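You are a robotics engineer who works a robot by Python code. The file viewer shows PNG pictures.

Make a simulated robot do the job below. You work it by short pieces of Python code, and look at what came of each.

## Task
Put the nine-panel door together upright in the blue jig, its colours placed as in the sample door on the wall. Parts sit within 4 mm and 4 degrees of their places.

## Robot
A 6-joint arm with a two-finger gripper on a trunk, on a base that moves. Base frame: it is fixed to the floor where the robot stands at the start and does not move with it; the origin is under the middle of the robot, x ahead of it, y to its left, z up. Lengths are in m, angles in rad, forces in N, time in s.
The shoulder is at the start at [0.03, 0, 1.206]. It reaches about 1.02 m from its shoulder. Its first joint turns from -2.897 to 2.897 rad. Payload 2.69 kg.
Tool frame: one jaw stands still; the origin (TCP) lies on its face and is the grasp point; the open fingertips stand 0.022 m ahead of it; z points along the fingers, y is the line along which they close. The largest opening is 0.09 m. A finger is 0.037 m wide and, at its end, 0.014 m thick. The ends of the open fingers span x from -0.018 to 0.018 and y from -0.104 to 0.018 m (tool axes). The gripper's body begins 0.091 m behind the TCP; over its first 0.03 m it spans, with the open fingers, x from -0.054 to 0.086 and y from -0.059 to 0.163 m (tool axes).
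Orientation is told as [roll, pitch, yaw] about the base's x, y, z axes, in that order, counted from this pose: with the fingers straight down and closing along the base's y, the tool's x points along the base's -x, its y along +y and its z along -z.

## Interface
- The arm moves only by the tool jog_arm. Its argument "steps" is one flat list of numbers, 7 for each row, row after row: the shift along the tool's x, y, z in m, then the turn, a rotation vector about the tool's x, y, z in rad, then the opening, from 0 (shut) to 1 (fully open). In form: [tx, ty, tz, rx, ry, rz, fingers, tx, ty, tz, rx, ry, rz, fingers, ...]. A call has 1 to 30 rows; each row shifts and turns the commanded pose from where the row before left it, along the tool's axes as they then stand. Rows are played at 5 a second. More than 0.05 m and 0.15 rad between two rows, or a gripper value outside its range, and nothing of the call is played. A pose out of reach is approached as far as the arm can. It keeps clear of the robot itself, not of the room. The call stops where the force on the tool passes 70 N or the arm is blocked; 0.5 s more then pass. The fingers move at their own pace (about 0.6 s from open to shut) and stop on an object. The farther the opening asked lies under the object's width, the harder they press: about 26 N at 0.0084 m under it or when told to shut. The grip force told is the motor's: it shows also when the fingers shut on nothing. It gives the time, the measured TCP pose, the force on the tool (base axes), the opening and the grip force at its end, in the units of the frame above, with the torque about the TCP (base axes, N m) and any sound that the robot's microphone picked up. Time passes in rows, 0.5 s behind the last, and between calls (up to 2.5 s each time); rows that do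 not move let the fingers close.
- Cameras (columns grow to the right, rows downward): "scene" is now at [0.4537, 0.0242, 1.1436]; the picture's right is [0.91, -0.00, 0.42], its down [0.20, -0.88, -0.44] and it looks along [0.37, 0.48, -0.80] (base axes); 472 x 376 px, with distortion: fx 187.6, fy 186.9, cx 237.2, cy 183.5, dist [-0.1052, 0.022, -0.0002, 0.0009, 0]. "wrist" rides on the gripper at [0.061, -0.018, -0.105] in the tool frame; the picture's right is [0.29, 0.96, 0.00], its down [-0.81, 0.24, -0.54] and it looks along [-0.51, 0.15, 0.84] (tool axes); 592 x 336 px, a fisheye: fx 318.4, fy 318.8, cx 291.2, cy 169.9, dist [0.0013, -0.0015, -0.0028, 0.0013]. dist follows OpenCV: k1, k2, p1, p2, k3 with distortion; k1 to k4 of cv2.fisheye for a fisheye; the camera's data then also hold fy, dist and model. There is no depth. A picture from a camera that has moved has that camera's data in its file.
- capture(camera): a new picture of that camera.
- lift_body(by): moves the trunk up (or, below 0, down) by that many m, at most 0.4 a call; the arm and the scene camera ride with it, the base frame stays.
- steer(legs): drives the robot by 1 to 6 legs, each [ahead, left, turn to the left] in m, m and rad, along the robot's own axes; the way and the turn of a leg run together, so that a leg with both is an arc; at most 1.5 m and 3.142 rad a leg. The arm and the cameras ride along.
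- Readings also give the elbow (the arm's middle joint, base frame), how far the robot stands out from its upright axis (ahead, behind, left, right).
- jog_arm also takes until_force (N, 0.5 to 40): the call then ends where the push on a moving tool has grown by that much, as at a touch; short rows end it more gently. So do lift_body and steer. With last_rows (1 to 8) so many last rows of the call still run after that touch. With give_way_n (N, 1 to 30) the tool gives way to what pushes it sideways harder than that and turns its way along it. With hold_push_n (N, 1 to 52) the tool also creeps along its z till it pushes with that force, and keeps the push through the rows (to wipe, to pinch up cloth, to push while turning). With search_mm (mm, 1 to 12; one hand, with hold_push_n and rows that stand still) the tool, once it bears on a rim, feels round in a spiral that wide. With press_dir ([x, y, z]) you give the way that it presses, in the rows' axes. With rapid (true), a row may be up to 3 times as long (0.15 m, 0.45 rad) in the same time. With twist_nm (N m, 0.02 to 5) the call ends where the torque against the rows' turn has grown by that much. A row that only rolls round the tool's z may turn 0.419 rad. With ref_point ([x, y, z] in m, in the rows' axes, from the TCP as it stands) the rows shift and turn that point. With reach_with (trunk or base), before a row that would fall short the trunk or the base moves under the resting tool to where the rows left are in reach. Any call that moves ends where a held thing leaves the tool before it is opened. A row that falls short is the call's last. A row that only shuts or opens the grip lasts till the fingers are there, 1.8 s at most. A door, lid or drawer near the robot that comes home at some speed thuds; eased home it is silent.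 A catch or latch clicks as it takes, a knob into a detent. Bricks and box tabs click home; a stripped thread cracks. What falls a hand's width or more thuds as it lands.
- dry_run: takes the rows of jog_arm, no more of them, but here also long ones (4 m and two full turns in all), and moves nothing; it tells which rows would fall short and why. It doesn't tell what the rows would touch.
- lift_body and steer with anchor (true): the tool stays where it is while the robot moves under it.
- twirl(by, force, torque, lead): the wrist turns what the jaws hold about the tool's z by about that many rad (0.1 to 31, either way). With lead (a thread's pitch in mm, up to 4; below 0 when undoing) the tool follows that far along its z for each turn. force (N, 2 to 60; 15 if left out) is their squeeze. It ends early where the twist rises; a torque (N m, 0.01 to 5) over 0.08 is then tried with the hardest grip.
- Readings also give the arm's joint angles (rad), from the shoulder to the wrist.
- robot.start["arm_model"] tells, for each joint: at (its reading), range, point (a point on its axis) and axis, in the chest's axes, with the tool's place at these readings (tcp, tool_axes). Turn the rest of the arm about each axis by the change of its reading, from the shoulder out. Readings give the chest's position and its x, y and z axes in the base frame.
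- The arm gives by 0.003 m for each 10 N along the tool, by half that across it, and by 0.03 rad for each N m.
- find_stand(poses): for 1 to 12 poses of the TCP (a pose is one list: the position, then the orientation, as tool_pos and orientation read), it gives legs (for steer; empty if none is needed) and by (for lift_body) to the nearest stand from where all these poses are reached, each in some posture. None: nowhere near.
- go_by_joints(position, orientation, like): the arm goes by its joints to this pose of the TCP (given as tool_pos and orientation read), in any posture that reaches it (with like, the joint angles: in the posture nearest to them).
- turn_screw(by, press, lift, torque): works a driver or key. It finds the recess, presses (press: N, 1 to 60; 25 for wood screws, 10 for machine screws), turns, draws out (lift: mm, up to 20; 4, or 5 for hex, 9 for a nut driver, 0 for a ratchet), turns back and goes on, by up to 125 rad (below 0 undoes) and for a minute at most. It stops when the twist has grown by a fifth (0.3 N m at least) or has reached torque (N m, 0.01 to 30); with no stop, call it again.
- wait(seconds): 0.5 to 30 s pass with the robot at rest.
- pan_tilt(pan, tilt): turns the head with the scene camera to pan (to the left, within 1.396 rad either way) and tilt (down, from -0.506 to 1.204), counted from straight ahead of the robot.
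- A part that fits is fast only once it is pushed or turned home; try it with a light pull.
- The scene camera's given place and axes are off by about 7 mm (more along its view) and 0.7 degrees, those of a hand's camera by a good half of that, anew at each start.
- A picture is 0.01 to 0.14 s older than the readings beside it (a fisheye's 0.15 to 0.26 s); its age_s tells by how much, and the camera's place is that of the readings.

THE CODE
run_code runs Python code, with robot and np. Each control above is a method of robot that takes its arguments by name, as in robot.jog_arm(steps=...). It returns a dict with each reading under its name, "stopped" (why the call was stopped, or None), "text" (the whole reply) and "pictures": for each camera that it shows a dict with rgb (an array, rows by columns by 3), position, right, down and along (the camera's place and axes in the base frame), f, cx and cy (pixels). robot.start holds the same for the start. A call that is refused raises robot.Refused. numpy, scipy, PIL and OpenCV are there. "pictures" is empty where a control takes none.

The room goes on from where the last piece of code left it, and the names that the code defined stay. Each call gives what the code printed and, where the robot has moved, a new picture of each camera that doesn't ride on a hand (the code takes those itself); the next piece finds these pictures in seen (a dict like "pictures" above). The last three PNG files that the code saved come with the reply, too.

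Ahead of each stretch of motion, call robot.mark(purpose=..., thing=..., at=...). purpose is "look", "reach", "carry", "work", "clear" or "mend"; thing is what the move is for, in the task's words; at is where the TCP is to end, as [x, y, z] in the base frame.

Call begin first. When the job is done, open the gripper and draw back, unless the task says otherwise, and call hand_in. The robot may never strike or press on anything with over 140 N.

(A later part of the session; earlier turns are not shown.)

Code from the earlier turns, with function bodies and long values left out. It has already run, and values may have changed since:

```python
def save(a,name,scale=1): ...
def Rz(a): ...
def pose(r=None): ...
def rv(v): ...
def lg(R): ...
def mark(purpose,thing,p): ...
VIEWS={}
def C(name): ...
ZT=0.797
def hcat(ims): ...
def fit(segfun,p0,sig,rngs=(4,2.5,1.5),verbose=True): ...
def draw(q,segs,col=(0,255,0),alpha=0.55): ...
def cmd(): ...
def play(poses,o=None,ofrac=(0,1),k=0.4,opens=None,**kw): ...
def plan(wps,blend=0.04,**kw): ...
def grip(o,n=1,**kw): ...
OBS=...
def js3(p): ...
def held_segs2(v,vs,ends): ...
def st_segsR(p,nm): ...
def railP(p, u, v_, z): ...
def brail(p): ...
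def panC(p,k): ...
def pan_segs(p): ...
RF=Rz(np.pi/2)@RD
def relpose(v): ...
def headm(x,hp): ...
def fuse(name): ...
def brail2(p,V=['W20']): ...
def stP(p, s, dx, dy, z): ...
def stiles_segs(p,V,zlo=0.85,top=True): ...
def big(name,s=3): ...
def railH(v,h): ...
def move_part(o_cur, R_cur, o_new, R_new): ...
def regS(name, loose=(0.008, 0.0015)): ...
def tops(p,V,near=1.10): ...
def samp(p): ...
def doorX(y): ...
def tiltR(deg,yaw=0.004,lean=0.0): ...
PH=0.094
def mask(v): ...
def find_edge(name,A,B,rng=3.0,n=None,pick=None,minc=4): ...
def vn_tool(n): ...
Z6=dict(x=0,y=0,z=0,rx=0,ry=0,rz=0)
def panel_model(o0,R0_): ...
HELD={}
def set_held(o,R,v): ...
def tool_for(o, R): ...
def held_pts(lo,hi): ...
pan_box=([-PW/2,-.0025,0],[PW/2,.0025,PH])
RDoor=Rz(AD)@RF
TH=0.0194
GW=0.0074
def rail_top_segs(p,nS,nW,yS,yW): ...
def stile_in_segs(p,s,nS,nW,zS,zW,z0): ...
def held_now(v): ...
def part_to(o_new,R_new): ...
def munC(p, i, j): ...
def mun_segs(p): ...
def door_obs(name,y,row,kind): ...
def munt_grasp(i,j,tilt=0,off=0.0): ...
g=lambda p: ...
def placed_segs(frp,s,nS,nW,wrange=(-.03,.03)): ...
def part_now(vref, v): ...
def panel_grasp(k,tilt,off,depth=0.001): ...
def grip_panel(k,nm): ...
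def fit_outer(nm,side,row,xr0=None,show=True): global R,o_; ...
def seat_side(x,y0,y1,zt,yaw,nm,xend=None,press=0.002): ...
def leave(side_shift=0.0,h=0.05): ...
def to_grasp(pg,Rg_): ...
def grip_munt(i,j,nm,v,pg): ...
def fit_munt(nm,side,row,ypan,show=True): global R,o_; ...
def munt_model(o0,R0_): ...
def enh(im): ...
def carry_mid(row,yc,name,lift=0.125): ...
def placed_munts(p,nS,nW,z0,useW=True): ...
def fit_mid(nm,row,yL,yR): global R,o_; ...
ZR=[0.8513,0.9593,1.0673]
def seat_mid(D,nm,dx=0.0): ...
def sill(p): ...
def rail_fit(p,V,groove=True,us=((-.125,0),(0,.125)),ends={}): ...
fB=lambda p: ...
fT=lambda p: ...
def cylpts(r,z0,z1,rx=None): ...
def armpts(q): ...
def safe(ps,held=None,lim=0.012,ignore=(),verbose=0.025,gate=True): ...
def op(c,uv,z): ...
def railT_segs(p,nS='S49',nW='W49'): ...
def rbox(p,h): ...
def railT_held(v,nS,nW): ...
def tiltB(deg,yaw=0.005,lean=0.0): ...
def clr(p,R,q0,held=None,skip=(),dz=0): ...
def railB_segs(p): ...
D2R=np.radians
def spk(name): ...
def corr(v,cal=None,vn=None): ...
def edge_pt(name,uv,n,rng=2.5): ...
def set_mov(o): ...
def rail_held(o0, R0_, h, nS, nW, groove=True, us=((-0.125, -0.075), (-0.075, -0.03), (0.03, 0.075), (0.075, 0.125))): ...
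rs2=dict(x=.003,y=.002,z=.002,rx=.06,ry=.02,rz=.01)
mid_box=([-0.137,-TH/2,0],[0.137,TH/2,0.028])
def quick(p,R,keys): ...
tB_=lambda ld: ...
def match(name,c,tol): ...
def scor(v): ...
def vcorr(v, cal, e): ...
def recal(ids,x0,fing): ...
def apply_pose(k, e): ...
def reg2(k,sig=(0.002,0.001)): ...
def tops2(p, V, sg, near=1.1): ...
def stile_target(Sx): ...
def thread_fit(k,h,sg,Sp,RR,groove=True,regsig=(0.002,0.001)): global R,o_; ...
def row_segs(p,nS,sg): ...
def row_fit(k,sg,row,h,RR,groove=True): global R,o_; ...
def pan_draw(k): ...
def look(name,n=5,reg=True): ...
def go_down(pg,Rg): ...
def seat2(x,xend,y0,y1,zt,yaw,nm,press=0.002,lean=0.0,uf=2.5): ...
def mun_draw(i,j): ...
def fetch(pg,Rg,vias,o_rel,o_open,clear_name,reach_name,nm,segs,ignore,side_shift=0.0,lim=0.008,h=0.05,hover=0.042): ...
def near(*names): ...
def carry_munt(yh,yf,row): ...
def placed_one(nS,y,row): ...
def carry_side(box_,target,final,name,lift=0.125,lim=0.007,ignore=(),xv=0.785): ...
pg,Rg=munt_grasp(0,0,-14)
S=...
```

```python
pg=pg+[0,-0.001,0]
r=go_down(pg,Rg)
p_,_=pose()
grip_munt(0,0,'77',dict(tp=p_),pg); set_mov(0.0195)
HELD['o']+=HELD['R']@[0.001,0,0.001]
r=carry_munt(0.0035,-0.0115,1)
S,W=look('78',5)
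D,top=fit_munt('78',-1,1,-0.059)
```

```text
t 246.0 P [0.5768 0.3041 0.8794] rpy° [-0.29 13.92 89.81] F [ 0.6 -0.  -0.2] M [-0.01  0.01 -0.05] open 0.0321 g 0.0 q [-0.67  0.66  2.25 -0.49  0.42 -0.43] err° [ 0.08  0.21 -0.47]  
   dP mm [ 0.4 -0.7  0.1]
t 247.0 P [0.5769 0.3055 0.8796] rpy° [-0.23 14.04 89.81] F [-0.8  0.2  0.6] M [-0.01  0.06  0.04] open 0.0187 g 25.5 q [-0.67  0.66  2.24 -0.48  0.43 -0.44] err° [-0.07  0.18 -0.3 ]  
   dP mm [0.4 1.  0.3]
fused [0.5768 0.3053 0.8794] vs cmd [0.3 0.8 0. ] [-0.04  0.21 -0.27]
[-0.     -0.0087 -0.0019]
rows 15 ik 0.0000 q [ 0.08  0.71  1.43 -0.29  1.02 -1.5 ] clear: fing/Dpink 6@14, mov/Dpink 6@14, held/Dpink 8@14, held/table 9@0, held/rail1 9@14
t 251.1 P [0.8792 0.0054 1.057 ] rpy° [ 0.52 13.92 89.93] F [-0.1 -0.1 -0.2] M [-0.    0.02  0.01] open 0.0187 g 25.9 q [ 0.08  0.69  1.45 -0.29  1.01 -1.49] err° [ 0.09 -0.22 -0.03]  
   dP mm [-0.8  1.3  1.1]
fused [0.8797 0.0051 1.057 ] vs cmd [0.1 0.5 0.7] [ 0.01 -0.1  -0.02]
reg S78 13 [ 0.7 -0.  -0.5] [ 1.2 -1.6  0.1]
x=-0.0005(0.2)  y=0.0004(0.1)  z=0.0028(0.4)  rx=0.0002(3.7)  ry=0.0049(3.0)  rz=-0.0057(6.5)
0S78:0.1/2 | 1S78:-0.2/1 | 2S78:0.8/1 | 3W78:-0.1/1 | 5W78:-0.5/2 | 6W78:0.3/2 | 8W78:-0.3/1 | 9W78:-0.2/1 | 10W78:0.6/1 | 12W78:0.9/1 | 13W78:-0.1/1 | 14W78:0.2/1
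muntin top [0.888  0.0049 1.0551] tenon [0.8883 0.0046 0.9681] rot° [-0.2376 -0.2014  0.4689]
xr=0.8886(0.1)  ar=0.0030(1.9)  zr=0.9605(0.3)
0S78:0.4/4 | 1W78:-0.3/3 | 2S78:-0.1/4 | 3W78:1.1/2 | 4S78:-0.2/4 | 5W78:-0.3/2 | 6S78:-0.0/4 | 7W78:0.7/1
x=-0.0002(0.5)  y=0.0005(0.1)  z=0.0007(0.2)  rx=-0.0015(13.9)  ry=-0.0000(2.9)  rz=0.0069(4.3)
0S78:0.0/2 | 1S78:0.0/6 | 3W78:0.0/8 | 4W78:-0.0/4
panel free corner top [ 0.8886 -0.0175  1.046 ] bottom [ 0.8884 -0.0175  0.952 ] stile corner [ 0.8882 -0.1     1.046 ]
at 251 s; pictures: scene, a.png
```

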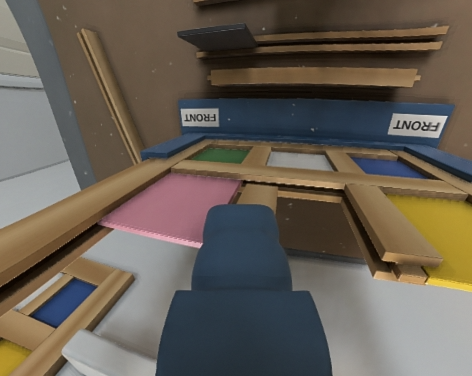

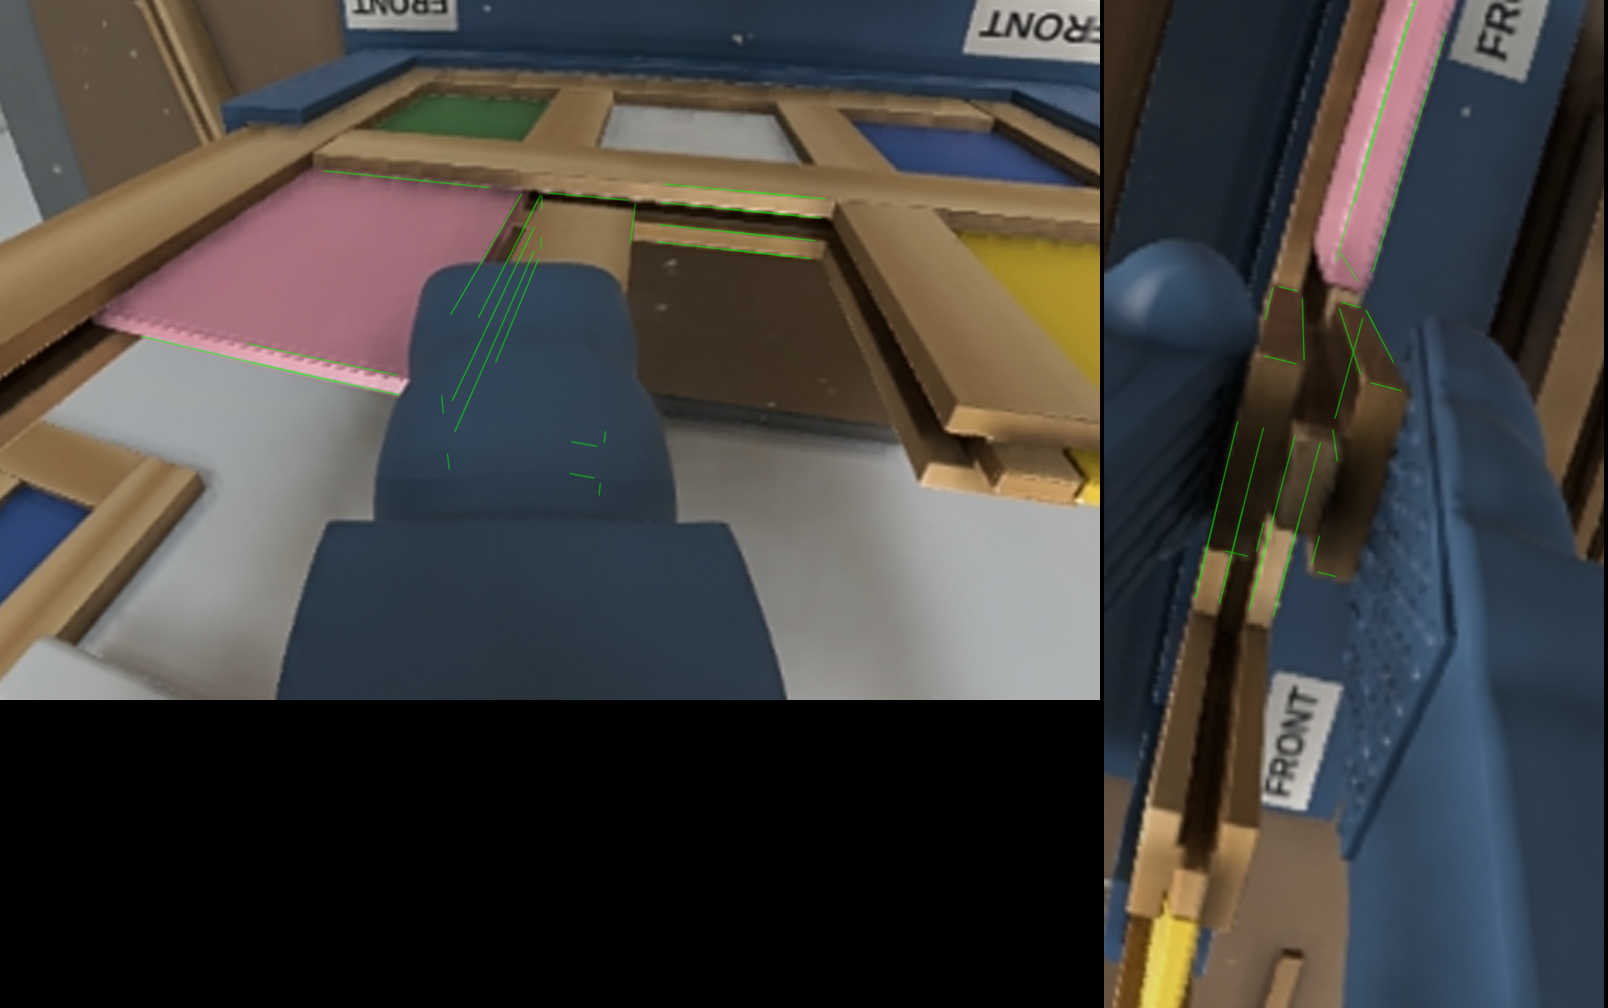

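```python
S=seat2(0.8886,0.8885,0.0048,-0.0122,1.0388,0.003,'79',press=0.0035)
print(part_now(VIEWS['S78'],S)[0])
regS('S79',(0.001,0.0005)); placed_one('S79',-0.0118,1);
```

```text
rows 10
t 253.6 P [ 0.8797 -0.0118  1.0412] rpy° [ 0.52 13.81 89.93] F [-0.5  0.8  0.4] M [0.04 0.   0.01] open 0.0187 g 26.1 q [ 0.1   0.71  1.46 -0.29  0.97 -1.51] err° [-0.07 -0.33  0.28] stopped in row 10: the force on the tool changed by as much as was asked; the commanded pose now lies on the row's line, as far along as the tool got ["stopped in row 10: the force on the tool changed by as much as was asked; the commanded pose now lies on the row's line, as far along as the tool got"]
   dP mm [-0.4  0.7  4.6]
fused [ 0.8799 -0.0123  1.0416] vs cmd [ 0.2 -0.5  0.4] [-0.03  0.01 -0.  ]
[ 0.8882 -0.0124  1.0396]
reg S79 13 [ 0.8  0.3 -0.4] [ 0.9 -1.4  0.2]
x=0.8889(0.2)  y=-0.0120(0.2)
0S79:0.2/1 | 1S79:-0.2/1 | 2S79:-0.0/2
at 254 s; pictures: scene, a.png
```

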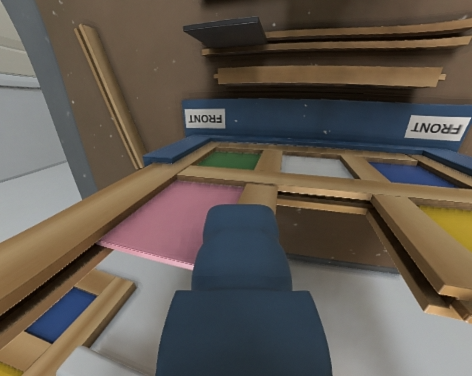

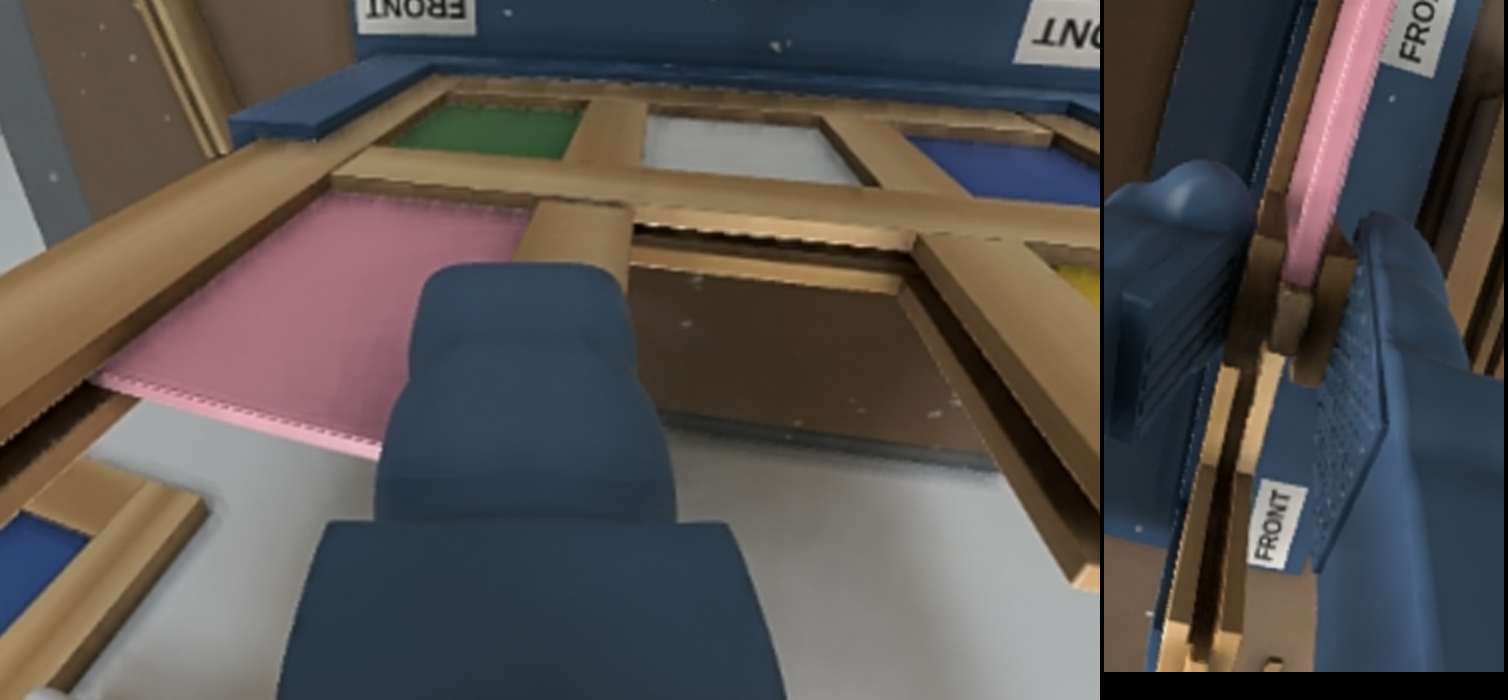

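```python
door_obs('Dm1R',-0.012,1,'m')
pg,Rg=panel_grasp('black',0,0.0)
S=fetch(pg,Rg,[(np.array([0.78,-0.015,1.075]),tiltR(-10),0.04)],0.34,0.18,'muntin','black panel','80',pan_draw('black')+pan_draw('teal'),near('Dm1R','Dpink'))
```

```text
rows 9 ik 0.0000 q [ 0.37  0.67  1.93  0.    0.54 -1.95] clear: fing/Dm1R 0@0, mov/Dm1R 7@1, fing/Dpink 7@0, mov/Dpink 14@1, fing/black 16@8, body/stileR 19@3
t 254.4 P [ 0.8799 -0.0124  1.0408] rpy° [ 0.57 13.92 89.41] F [ 0.5  0.2 -0.9] M [-0.02 -0.03  0.  ] open 0.0312 g 0.0 q [ 0.1   0.71  1.46 -0.29  0.98 -1.5 ] err° [-0.11  0.06 -0.53]  ['mean force: [0.2, 0.51, 0.02]']
   dP mm [ 0.2 -0.6 -0.4]
t 256.7 P [ 0.7303 -0.0728  0.9247] rpy° [ 0.29  0.06 90.1 ] F [-0.   0.4  0.7] M [-0.04  0.02  0.04] open 0.0166 g 0.0 q [ 0.37  0.66  1.94 -0.    0.54 -1.94] err° [-0.06  0.29 -0.24]  
   dP mm [-1.6  0.7  1.2]
fused [ 0.7306 -0.0736  0.9243] vs cmd [-0.7 -0.3  0.3] [ 0.01  0.25 -0.12]
at 257 s; pictures: scene, a.png
```

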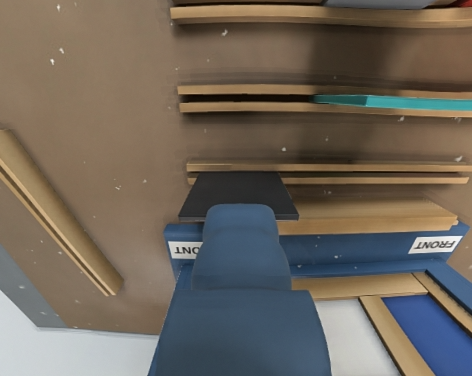

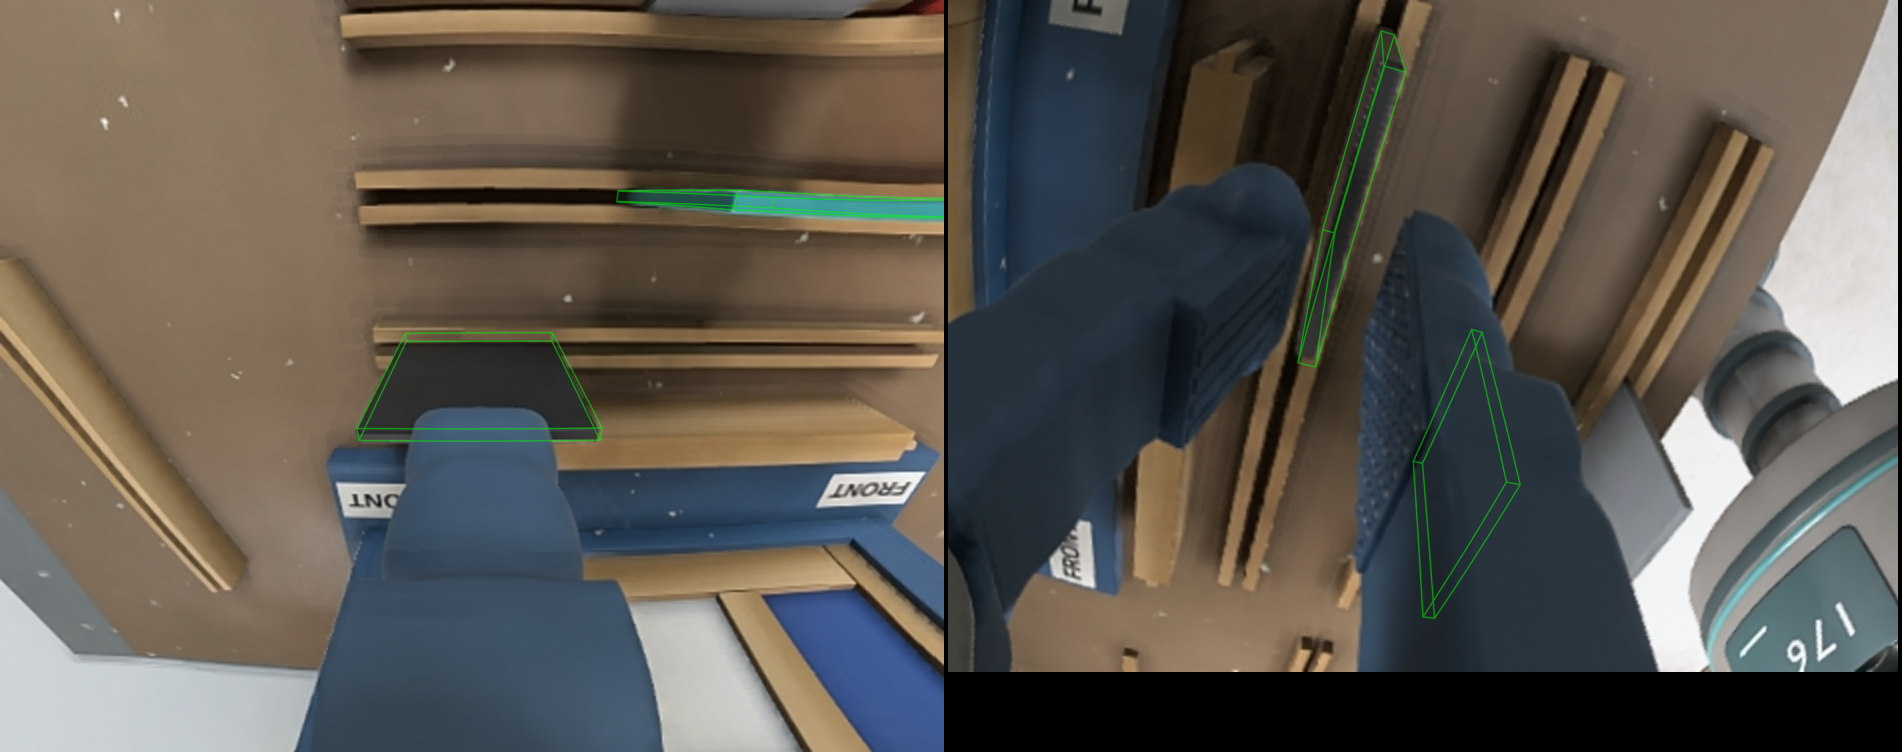

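```python
r=go_down(pg,Rg)
grip_panel('black','81'); set_mov(0.006)
def carry_mid(row,yc,name,lift=0.125):
    pc,Rc=cmd()
    hp,hR=tool_for(np.array([doorX(yc),yc,ZR[row]+0.087+0.009+PH]),RDoor)
    zmid=max(pc[2]+lift+0.02,hp[2]+0.025)
    ps=plan([(pc+[0,0,lift],Rc,0.03),(np.array([0.785,hp[1]+0.1*(pc[1]-hp[1]),zmid]),hR,0.06),(hp+[-0.012,0,0.016],hR,0.015),(hp,hR)],v0=0.008)
    safe(ps,held_pts(*pan_box),lim=0.007,ignore=['held/table','held/rackstrip'])
    mark('carry',name+' panel',tool_for(np.array([doorX(yc),yc,ZR[row]-0.007+PH]),RDoor)[0])
    return play(ps)
r=carry_mid(1,0.0367,'black')
S,W=look('82',6)
D=fit_mid('82',1,0.0853,-0.012)
```

```text
t 257.7 P [ 0.7356 -0.0741  0.8819] rpy° [ 0.29  0.06 90.1 ] F [ 0.5 -0.2  0.5] M [-0.01 -0.02 -0.04] open 0.0166 g 0.1 q [ 0.36  0.76  1.92 -0.    0.47 -1.93] err° [-0.06  0.29 -0.24]  
   dP mm [-0.1 -0.5  0.4]
t 258.8 P [ 0.7359 -0.0739  0.8825] rpy° [ 0.17 -0.11 90.1 ] F [-0.5 -0.5 -0.4] M [-0.01 -0.05  0.03] open 0.0058 g 24.9 q [ 0.37  0.76  1.92  0.    0.47 -1.94] err° [ 0.14  0.06 -0.15]  ['mean force: [-0.03, 0.22, -0.05]']
   dP mm [ 0.2 -0.1  0.8]
fused [ 0.7353 -0.0739  0.882 ] vs cmd [-0.4 -0.1  0.3] [ 0.1   0.07 -0.13]
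[-0.0003 -0.0019 -0.0005]
rows 11 ik 0.0000 q [ 0.11  0.64  1.27 -0.    1.25 -1.68] clear: held/rackstrip 0@0, held/table 4@0, held/Dm1L 9@10, held/Dm1R 9@10, held/Dpink 16@10, held/Dyellow 16@10
t 261.4 P [0.8881 0.0372 1.1492] rpy° [ 1.09 -0.17 90.16] F [ 0.2  0.6 -0.2] M [-0.   -0.03  0.02] open 0.0058 g 25.4 q [ 0.12  0.62  1.28  0.    1.25 -1.69] err° [0.1  0.1  0.22]  
   dP mm [ 1.4  0.8 -0. ]
fused [0.8871 0.0366 1.1488] vs cmd [-0.2 -0.1 -0.4] [0.07 0.04 0.08]
reg S82 22 [ 0.8 -0.  -0.7] [ 1.1 -1.8  0. ]
x=0.0012(0.2)  y=0.0006(0.1)  z=-0.0001(0.1)  rx=0.0272(1.2)  ry=0.0066(3.0)  rz=0.0121(1.7)
0W82:0.2/4 | 1S82:0.3/1 | 2S82:0.2/1 | 3S82:-0.0/8 | 4S82:0.8/7 | 5W82:-0.8/2 | 6W82:0.7/4 | 8S82:0.1/8 | 9W82:-0.1/6
panel top [0.8884 0.0357 1.1494] bottom L [0.8911 0.0765 1.0553] R [ 0.8905 -0.006   1.0557] rot° [-0.2601 -1.4854 -0.3619]
xtL=0.8895(0.3)  xbL=0.8884(0.7)  ytL=0.0862(0.3)  ybL=0.0855(0.8)  xtR=0.8892(0.1)  xbR=0.8889(0.7)  ytR=-0.0122(0.2)  ybR=-0.0114(0.8)  z=1.0388(0.4)
0S82:0.0/1 | 1S82:-0.0/2 | 2S82:-0.1/2 | 3S82:-0.2/1 | 4S82:0.0/1 | 5S82:-0.1/2 | 6S82:0.1/1 | 7S82:-0.2/2 | 8S82:0.5/1 | 9S82:-0.7/1 | 10W82:-0.2/2 | 11W82:0.4/2 | 12W82:0.3/1
at 261 s; pictures: scene, a.png
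```

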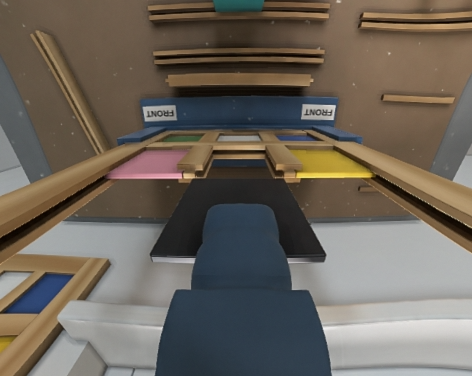

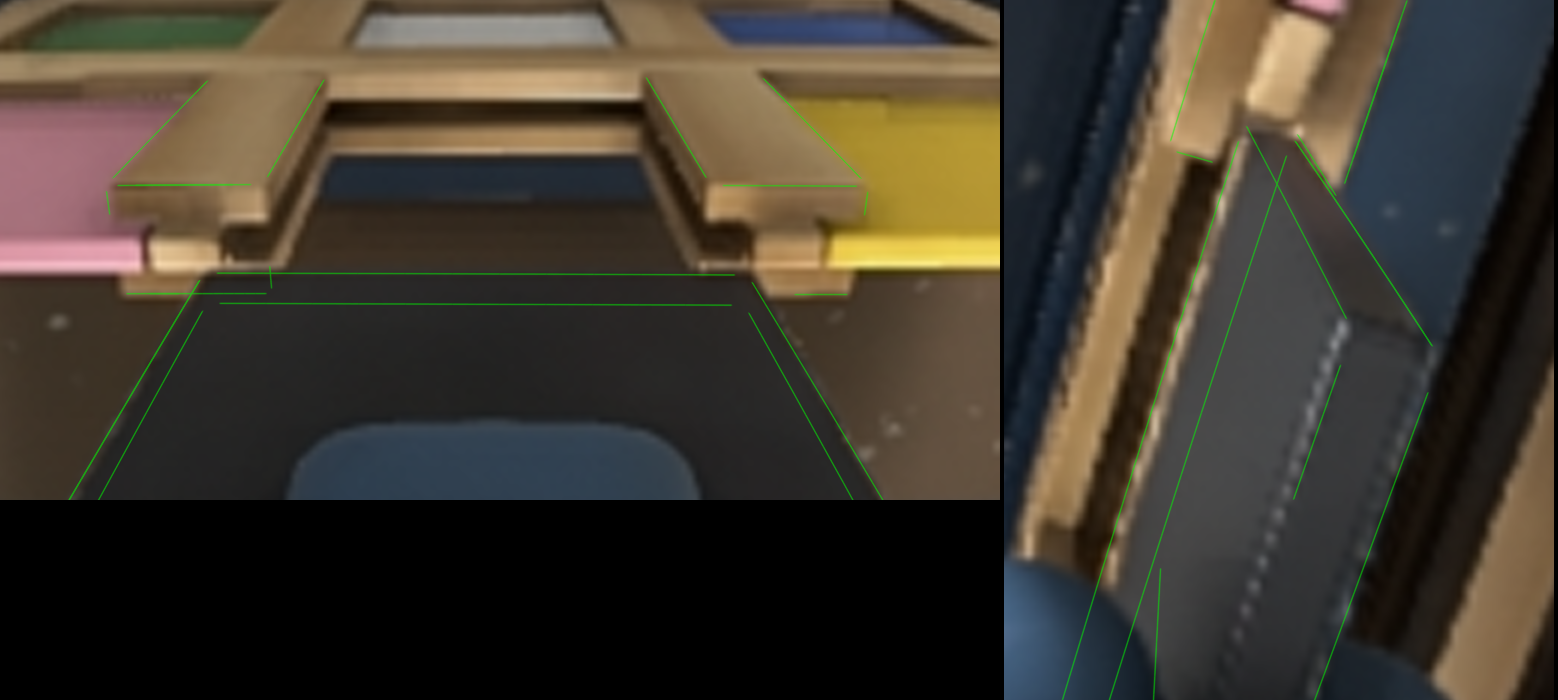

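```python
S=seat_mid(D,'83',dx=-0.0002)
print(part_now(VIEWS['S82'],S)[0])
```

```text
t 267.0 P [0.8879 0.0381 1.0463] rpy° [ 2.41 -0.17 90.62] F [ 0.1 -0.2  0.9] M [-0.01 -0.05 -0.03] open 0.0058 g 25.0 q [ 0.11  0.74  1.38 -0.    1.07 -1.69] err° [-0.2  -0.11  0.06] stopped in row 25: the force on the tool changed by as much as was asked; the commanded pose now lies on the row's line, as far along as the tool got ["stopped in row 25: the force on the tool changed by as much as was asked; the commanded pose now lies on the row's line, as far along as the tool got"]
   dP mm [0.3 0.1 4.7]
fused [0.8879 0.0377 1.0461] vs cmd [-0.  -0.4 -0.2] [ 0.03 -0.   -0.03]
[0.8892 0.0369 1.0466]
at 267 s; pictures: scene, a.png
```

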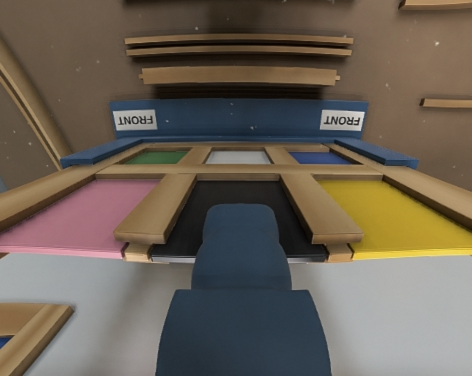

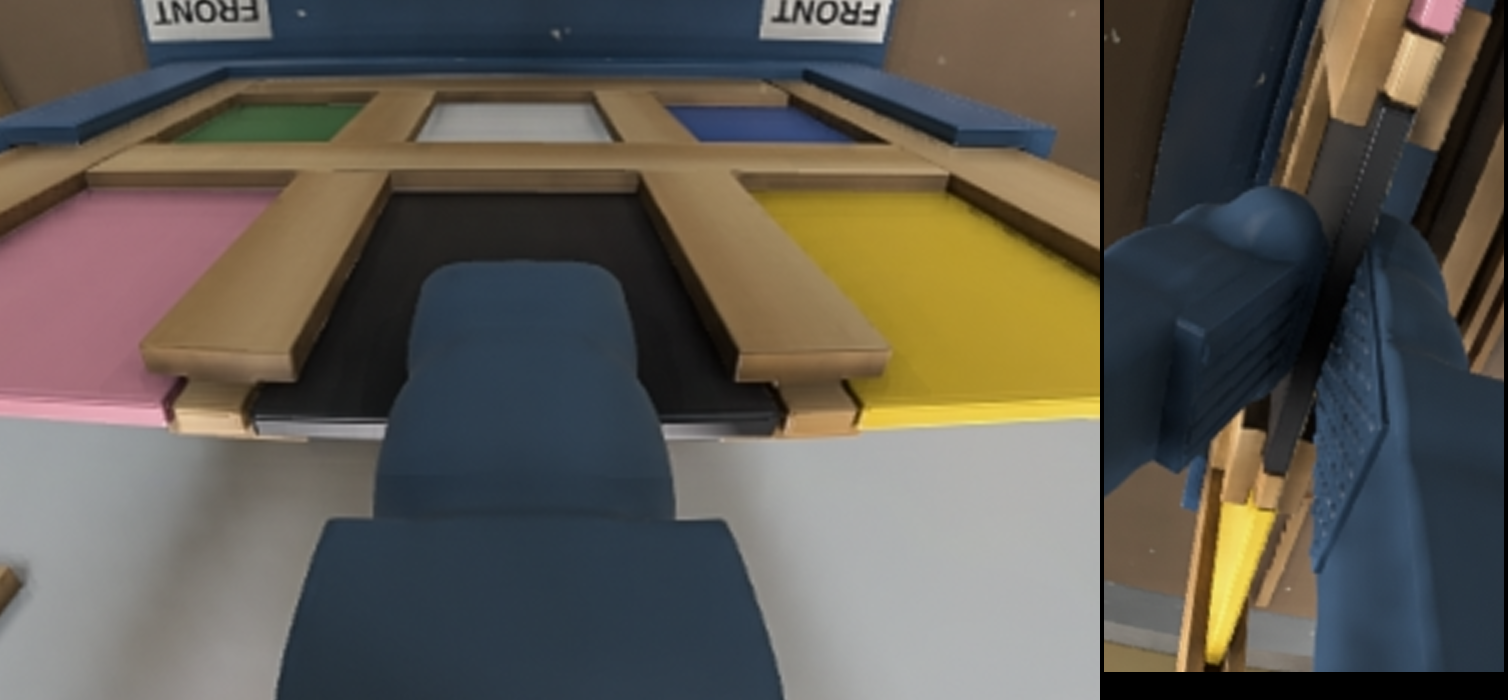

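```python
door_obs('Dblack',0.037,1,'p')
print(op(C('S80'),(107,295),0.817),op(C('S82'),(40,32),0.817),op(C('S82'),(97,153),0.817))
def railD_segs(p,V=('S80','S82','S74','S78','S57','S55')):
    P=lambda u,v_,z=None:railP(p,u,v_,p['z'] if z is None else z); t=TH/2; g=GW/2; o=[]; V=list(V)
    for a,b in ((-.12,-.04),(-.04,.04),(.04,.12)):
        o+=[(P(a,s),P(b,s),V) for s in (t,-g)]+[(P(a,-t,ZT),P(b,-t,ZT),V)]
    o+=[(P(.13,-t+.001),P(.13,-g),['S80','S55']),(P(.13,g),P(.13,t-.001),['S80','S55']),(P(.13,-t,ZT+.003),P(.13,-t,p['z']-.003),['S80','S55']),(P(-.13,-t,ZT+.003),P(-.13,-t,p['z']-.003),['S82','S74','S78'])]
    return o
A_,B_=op(C('S82'),(39,32),0.817),op(C('S80'),(110,294),0.817); c_=(A_+B_)/2; d_=B_-A_
RD_=dict(x=c_[0],y=c_[1],a=-np.arctan2(d_[0],d_[1]),z=0.817); print(RD_,np.linalg.norm(d_))
RD_=fit(railD_segs,RD_,dict(x=.005,y=.005,a=.03,z=.001),rngs=(3,2,1.5),verbose=1)
sg=rbox(RD_,0)
save(hcat([draw(big('S80',3),sg)['rgb'][300:1000,0:500],draw(big('S82',4),sg)['rgb'][50:750,50:550],draw(big('S55',3),sg)['rgb'][600:,1000:]]),'a.png')
```

```text
[ 0.9414 -0.2826  0.817 ] [ 0.6902 -0.3338  0.817 ] [ 0.9251 -0.2866  0.817 ]
{'x': np.float64(0.814133488006305), 'y': np.float64(-0.30590796843370516), 'a': np.float64(-1.335214919006758), 'z': 0.817} 0.25485689170300424
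x=0.8166(0.4)  y=-0.3088(0.2)  a=-1.3123(1.6)  z=0.8154(0.2)
at 267 s; pictures: a.png
```

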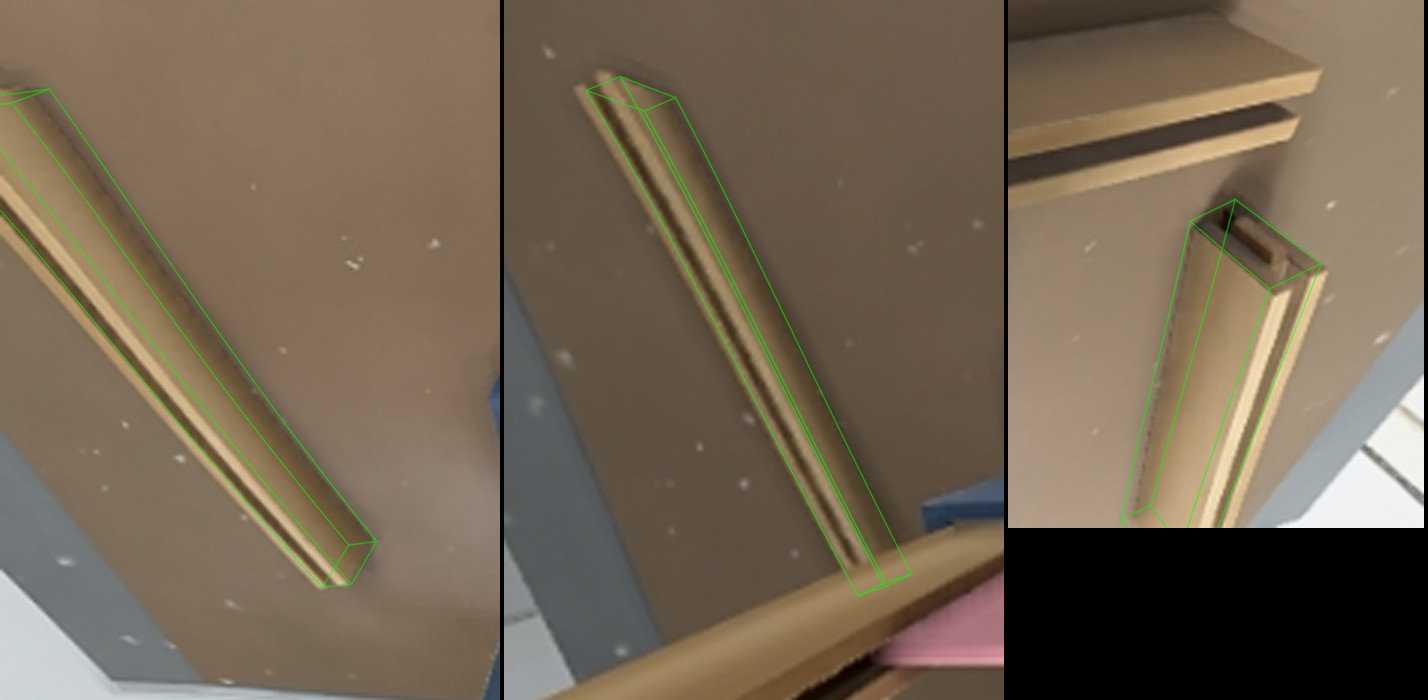

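```python
c_=railP(RD_,-0.001,0.003,0.817); RD_=dict(x=c_[0],y=c_[1],a=-1.322,z=0.817)
OBS.pop('railD',None)
def rail_grasp(p,depth=0.019,lean=-0.5):
    Rg=Rz(p['a'])@rv([0,D2R(lean),0])@RF
    return railP(p,0,-TH/2-0.0006,p['z']-depth)-0.022*Rg[:,2],Rg
pg,Rg=rail_grasp(RD_)
set_mov(0.034)
lv=leave()
hov=pg+0.004*Rg[:,1]+[0,0,0.04]
ps=plan(lv+[(np.array([0.785,0.01,1.09]),tiltR(0,-0.05),0.05),(np.array([0.765,-0.23,0.99]),Rz(-0.9)@RF,0.06),(hov+[0,0,0.035],Rg,0.025),(hov,Rg)],v0=0.008)
safe(ps,lim=0.008,ignore=near('Dblack'),verbose=0.03)
mark('clear','black panel',lv[-1][0]); grip(0.2)
mark('reach','mid rail',pg)
r=play(ps,o=0.37,ofrac=(0.3,0.7))
S,W=look('84',5)
def rail_close(p,nS,nW,groove=True):
    P=lambda u,v_,z=None:railP(p,u,v_,p['z'] if z is None else z); t=TH/2; g=GW/2; o=[]; ys=(-t,-g,g,t) if groove else (-t,t)
    for a,b in ((-.12,-.04),(.04,.12)): o+=[(P(a,s),P(b,s),[nS]) for s in ys]+[(P(a,-t,ZT),P(b,-t,ZT),[nS])]
    for a,b in ((-.07,0),(0.0,.125)): o+=[(P(a,s),P(b,s),[nW]) for s in ys]
    for s in (1,-1): o+=[(P(s*.13,-t,ZT+.003),P(s*.13,-t,p['z']-.003),[nS]),(P(s*.13,-t+.001),P(s*.13,-g),[nS])]
    o+=[(P(.13,-t+.001),P(.13,-g),[nW]),(P(.13,t-.001),P(.13,g),[nW])]
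    return o
sg=rbox(RD_,0)
save(hcat([draw(big('S84',2),sg)['rgb'],draw(big('W84',2),sg)['rgb'][:,150:1100]]),'a.png')
```

```text
rows 15 ik 0.0000 q [ 0.63  1.12  1.17 -0.01  0.84 -0.88] clear: fing/Dblack 0@0, fing/Dm1L 16@0, fing/Dm1R 19@1, mov/Dblack 25@1, mov/Dm1L 25@1, body/stileR 26@3, mov/Dm1R 26@3
t 267.9 P [0.887  0.0378 1.0454] rpy° [ 2.41 -0.17 90.62] F [-0.4  0.2  0.5] M [0.02 0.   0.01] open 0.0181 g 0.1 q [ 0.11  0.73  1.38 -0.    1.07 -1.69] err° [0. 0. 0.]  ['mean force: [-0.14, 0.3, 0.31]']
   dP mm [-0.9 -0.3 -0.9]
t 272.1 P [ 0.8126 -0.2968  0.8576] rpy° [-0.29 -0.17 14.01] F [-0.7 -1.   0.2] M [-0.02  0.01  0.02] open 0.0333 g 0.2 q [ 0.63  1.1   1.2  -0.    0.83 -0.87] err° [ 0.25 -0.11 -0.24]  
   dP mm [-0.2  1.1 -2.4]
fused [ 0.812  -0.2967  0.857 ] vs cmd [-0.8  0.8 -2. ] [ 0.16  0.02 -0.12]
at 272 s; pictures: scene, a.png
```

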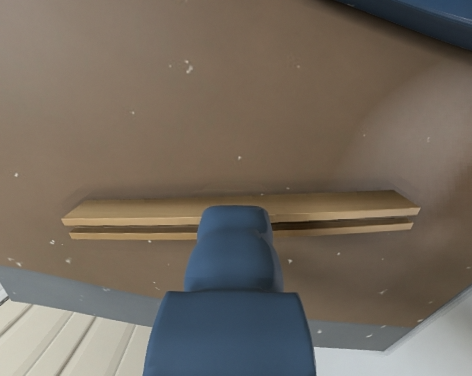

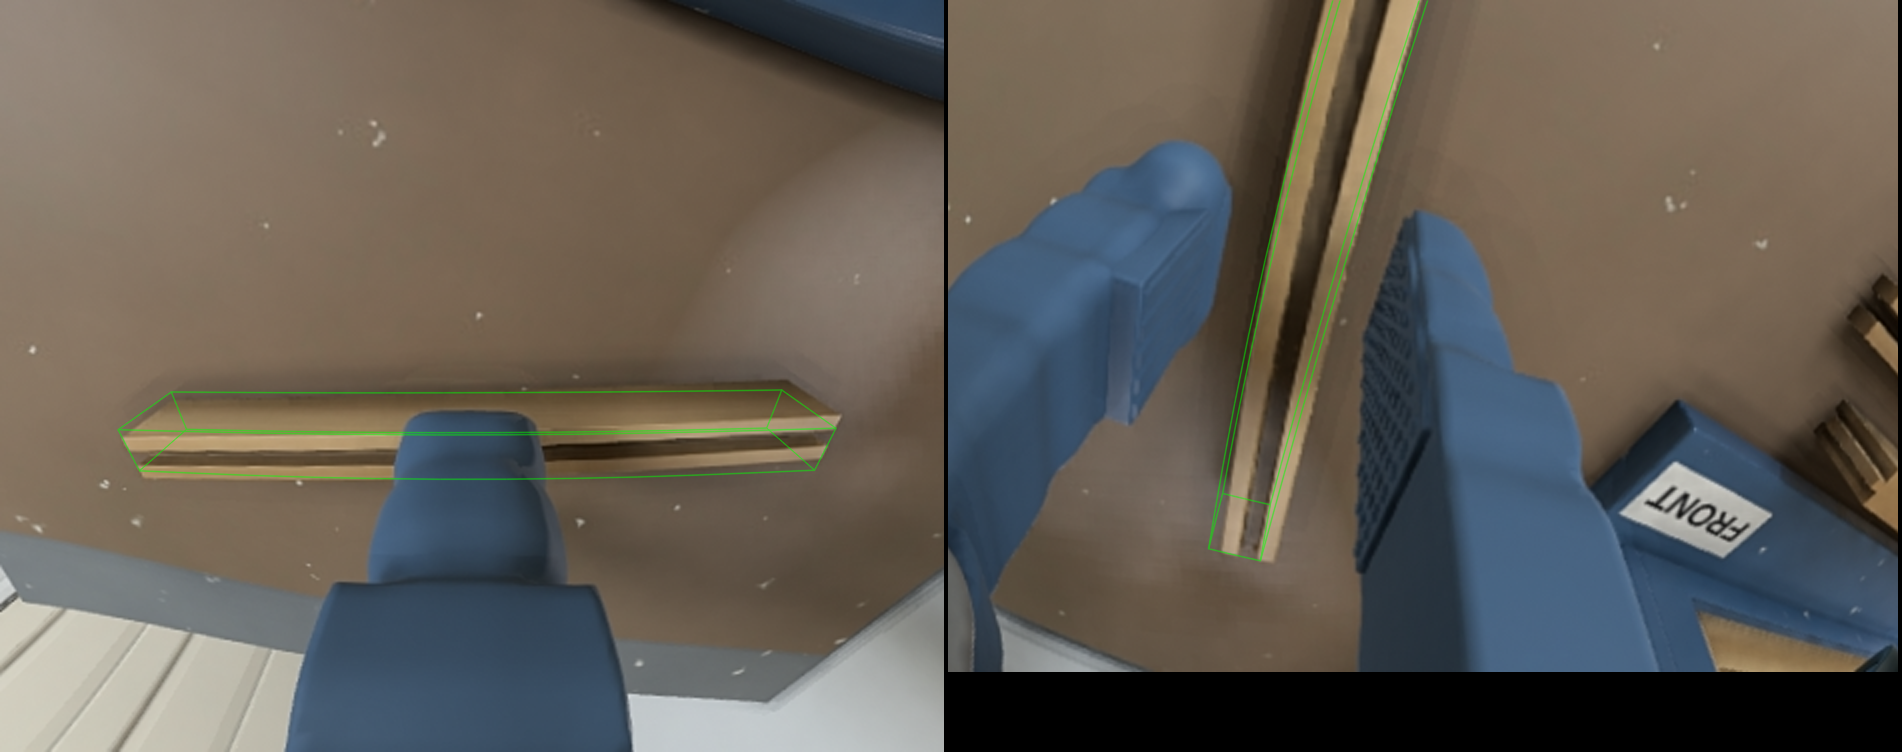

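```python
A_,B_=op(C('S84'),(123/2,437/2),0.817),op(C('S84'),(839/2,416/2),0.817); d_=B_-A_; a_=-np.arctan2(d_[0],d_[1]); c_=(A_+B_)/2+TH/2*np.array([np.cos(a_),np.sin(a_),0])
RD_=dict(x=c_[0],y=c_[1],a=a_,z=0.817); print(RD_,np.linalg.norm(d_))
RD_=fit(lambda p:rail_close(p,'S84','W84'),RD_,dict(x=.003,y=.003,a=.01,z=.001),rngs=(2.5,1.5),verbose=2)
sg=rbox(RD_,0)
save(hcat([draw(big('S84',2),sg)['rgb'][300:560],draw(big('W84',2),sg)['rgb'][:,350:700]]),'a.png')
```

```text
{'x': np.float64(0.8166277257231698), 'y': np.float64(-0.3113386585957153), 'a': np.float64(-1.2891916411697943), 'z': 0.817} 0.2588433179742368
x=0.8170(0.2)  y=-0.3113(0.1)  a=-1.2877(0.5)  z=0.8163(0.1)
0S84:-0.4/10 | 1S84:0.1/10 | 2S84:-0.2/9 | 3S84:0.2/9 | 4S84:0.5/6 | 5S84:-0.3/11 | 6S84:0.1/10 | 7S84:0.1/10 | 8S84:0.1/9 | 9S84:-0.0/8 | 10W84:-0.5/9 | 11W84:0.4/9 | 12W84:-0.2/9 | 13W84:0.5/9 | 14W84:-0.4/12 | 15W84:0.4/12 | 16W84:-0.2/12 | 17W84:0.3/12 | 18S84:-0.1/2 | 19S84:-0.1/1 | 20S84:0.6/2 | 22W84:-0.0/1 | 23W84:0.1/1
at 272 s; pictures: a.png
```

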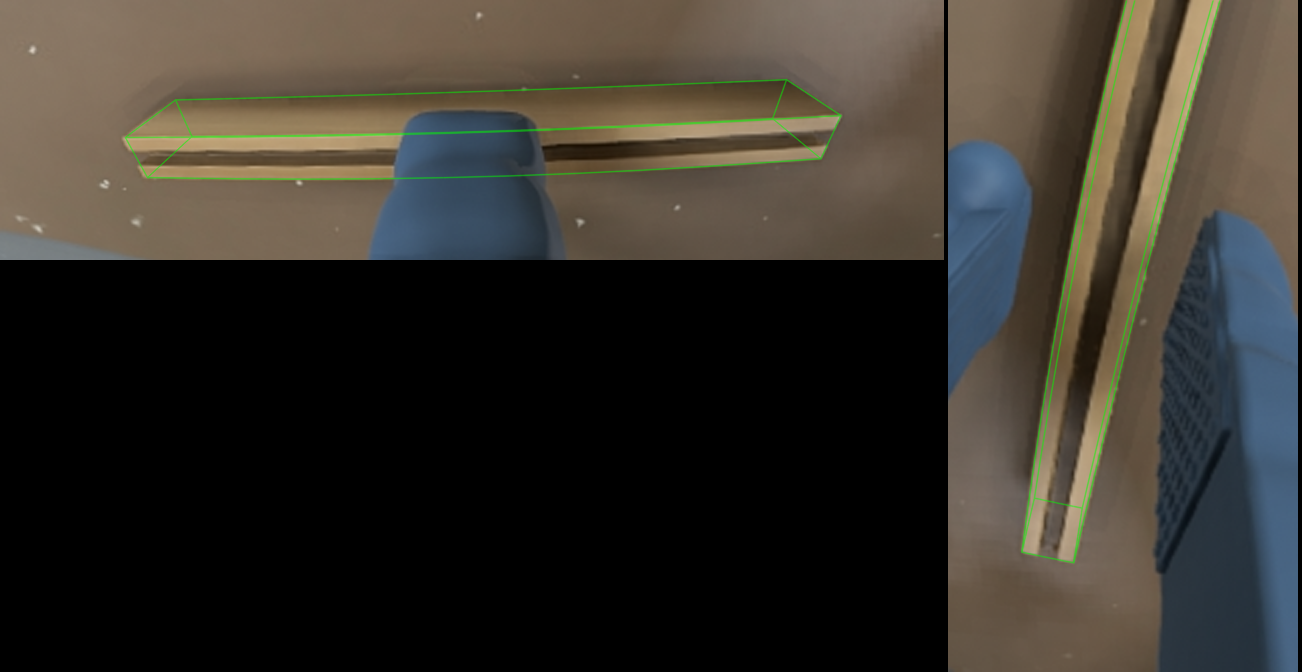

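```python
pg,Rg=rail_grasp(RD_,0.0185)
ps=plan([(pg+0.0035*Rg[:,1]+[0,0,0.011],Rg,0.006),(pg,Rg)],v0=0.010,v1=0.005,acc=0.01)
r=play(ps)
r=play([cmd()]*2,opens=[0.24,0.0],k=0)
S,W=look('85',4); set_mov(0.0195)
frB,fB_=rail_held(railP(RD_,0,0,RD_['z']),Rz(RD_['a'])@RF,0.028,'S85','W85')
qB=fit(fB_,Z6,rs2,verbose=1)
o_,R=frB(qB); set_held(o_,R,S); print(o_,HELD['o'],lg(HELD['R']))
save(hcat([draw(big('S85',2),fB_(qB))['rgb'],draw(big('W85',2),fB_(qB))['rgb'][:,150:1100]]),'a.png')
HB=held_pts(*mid_box); RthF=Rz(0.0055)@RF
hp,hR=tool_for(np.array([0.8890,0.0365,1.1925+0.014+0.028]),RthF)
pc,Rc=cmd()
wps=[(pc+[0,0,0.06],Rc,0.03),(np.array([0.765,-0.25,1.03]),Rz(-0.75)@RF,0.07),(np.array([0.79,-0.02,1.235]),hR,0.07),(hp+[-0.02,0,0.024],hR,0.02),(hp,hR)]
ps=plan(wps,v0=0.008,v1=0.006)
safe(ps,HB,gate=False,verbose=0.04);
```

```text
t 273.1 P [ 0.8125 -0.2995  0.8188] rpy° [ 0.    0.11 15.96] F [-0.3 -0.9  0.6] M [-0.02  0.01  0.03] open 0.0333 g 0.1 q [ 0.63  1.18  1.16 -0.    0.8  -0.91] err° [ 0.45  0.25 -0.26]  
   dP mm [-1.6  1.7 -1. ]
t 274.1 P [ 0.8122 -0.2997  0.8192] rpy° [-0.4   0.11 16.13] F [ 0.3 -0.   1.9] M [ 0.03 -0.06  0.08] open 0.0186 g 25.3 q [ 0.63  1.18  1.16 -0.01  0.8  -0.91] err° [-0.12  0.04  0.02]  ['mean force: [0.29, -0.19, 0.75]']
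   dP mm [-1.3  0.8 -0.2]
fused [ 0.8127 -0.2999  0.8192] vs cmd [-0.7  0.6 -0.2] [-0.1   0.02  0.07]
x=0.0017(0.4)  y=0.0014(0.1)  z=0.0005(0.1)  rx=0.0402(4.3)  ry=-0.0154(0.9)  rz=-0.0173(0.7)
[ 0.815  -0.3104  0.8158] [ 0.0007 -0.0107  0.0035] [ 0.0334 -0.0171 -0.0178]
rows 17 ik 0.0000 q [ 0.11  0.58  1.12 -0.02  1.47 -1.66] clear: held/table 1@0, held/stileR 5@6, fing/table 13@0, held/stileL 13@16, mov/table 17@0, held/Dpink 22@7, held/postR 33@5, fing/stileR 35@10
at 274 s; pictures: scene, a.png
```

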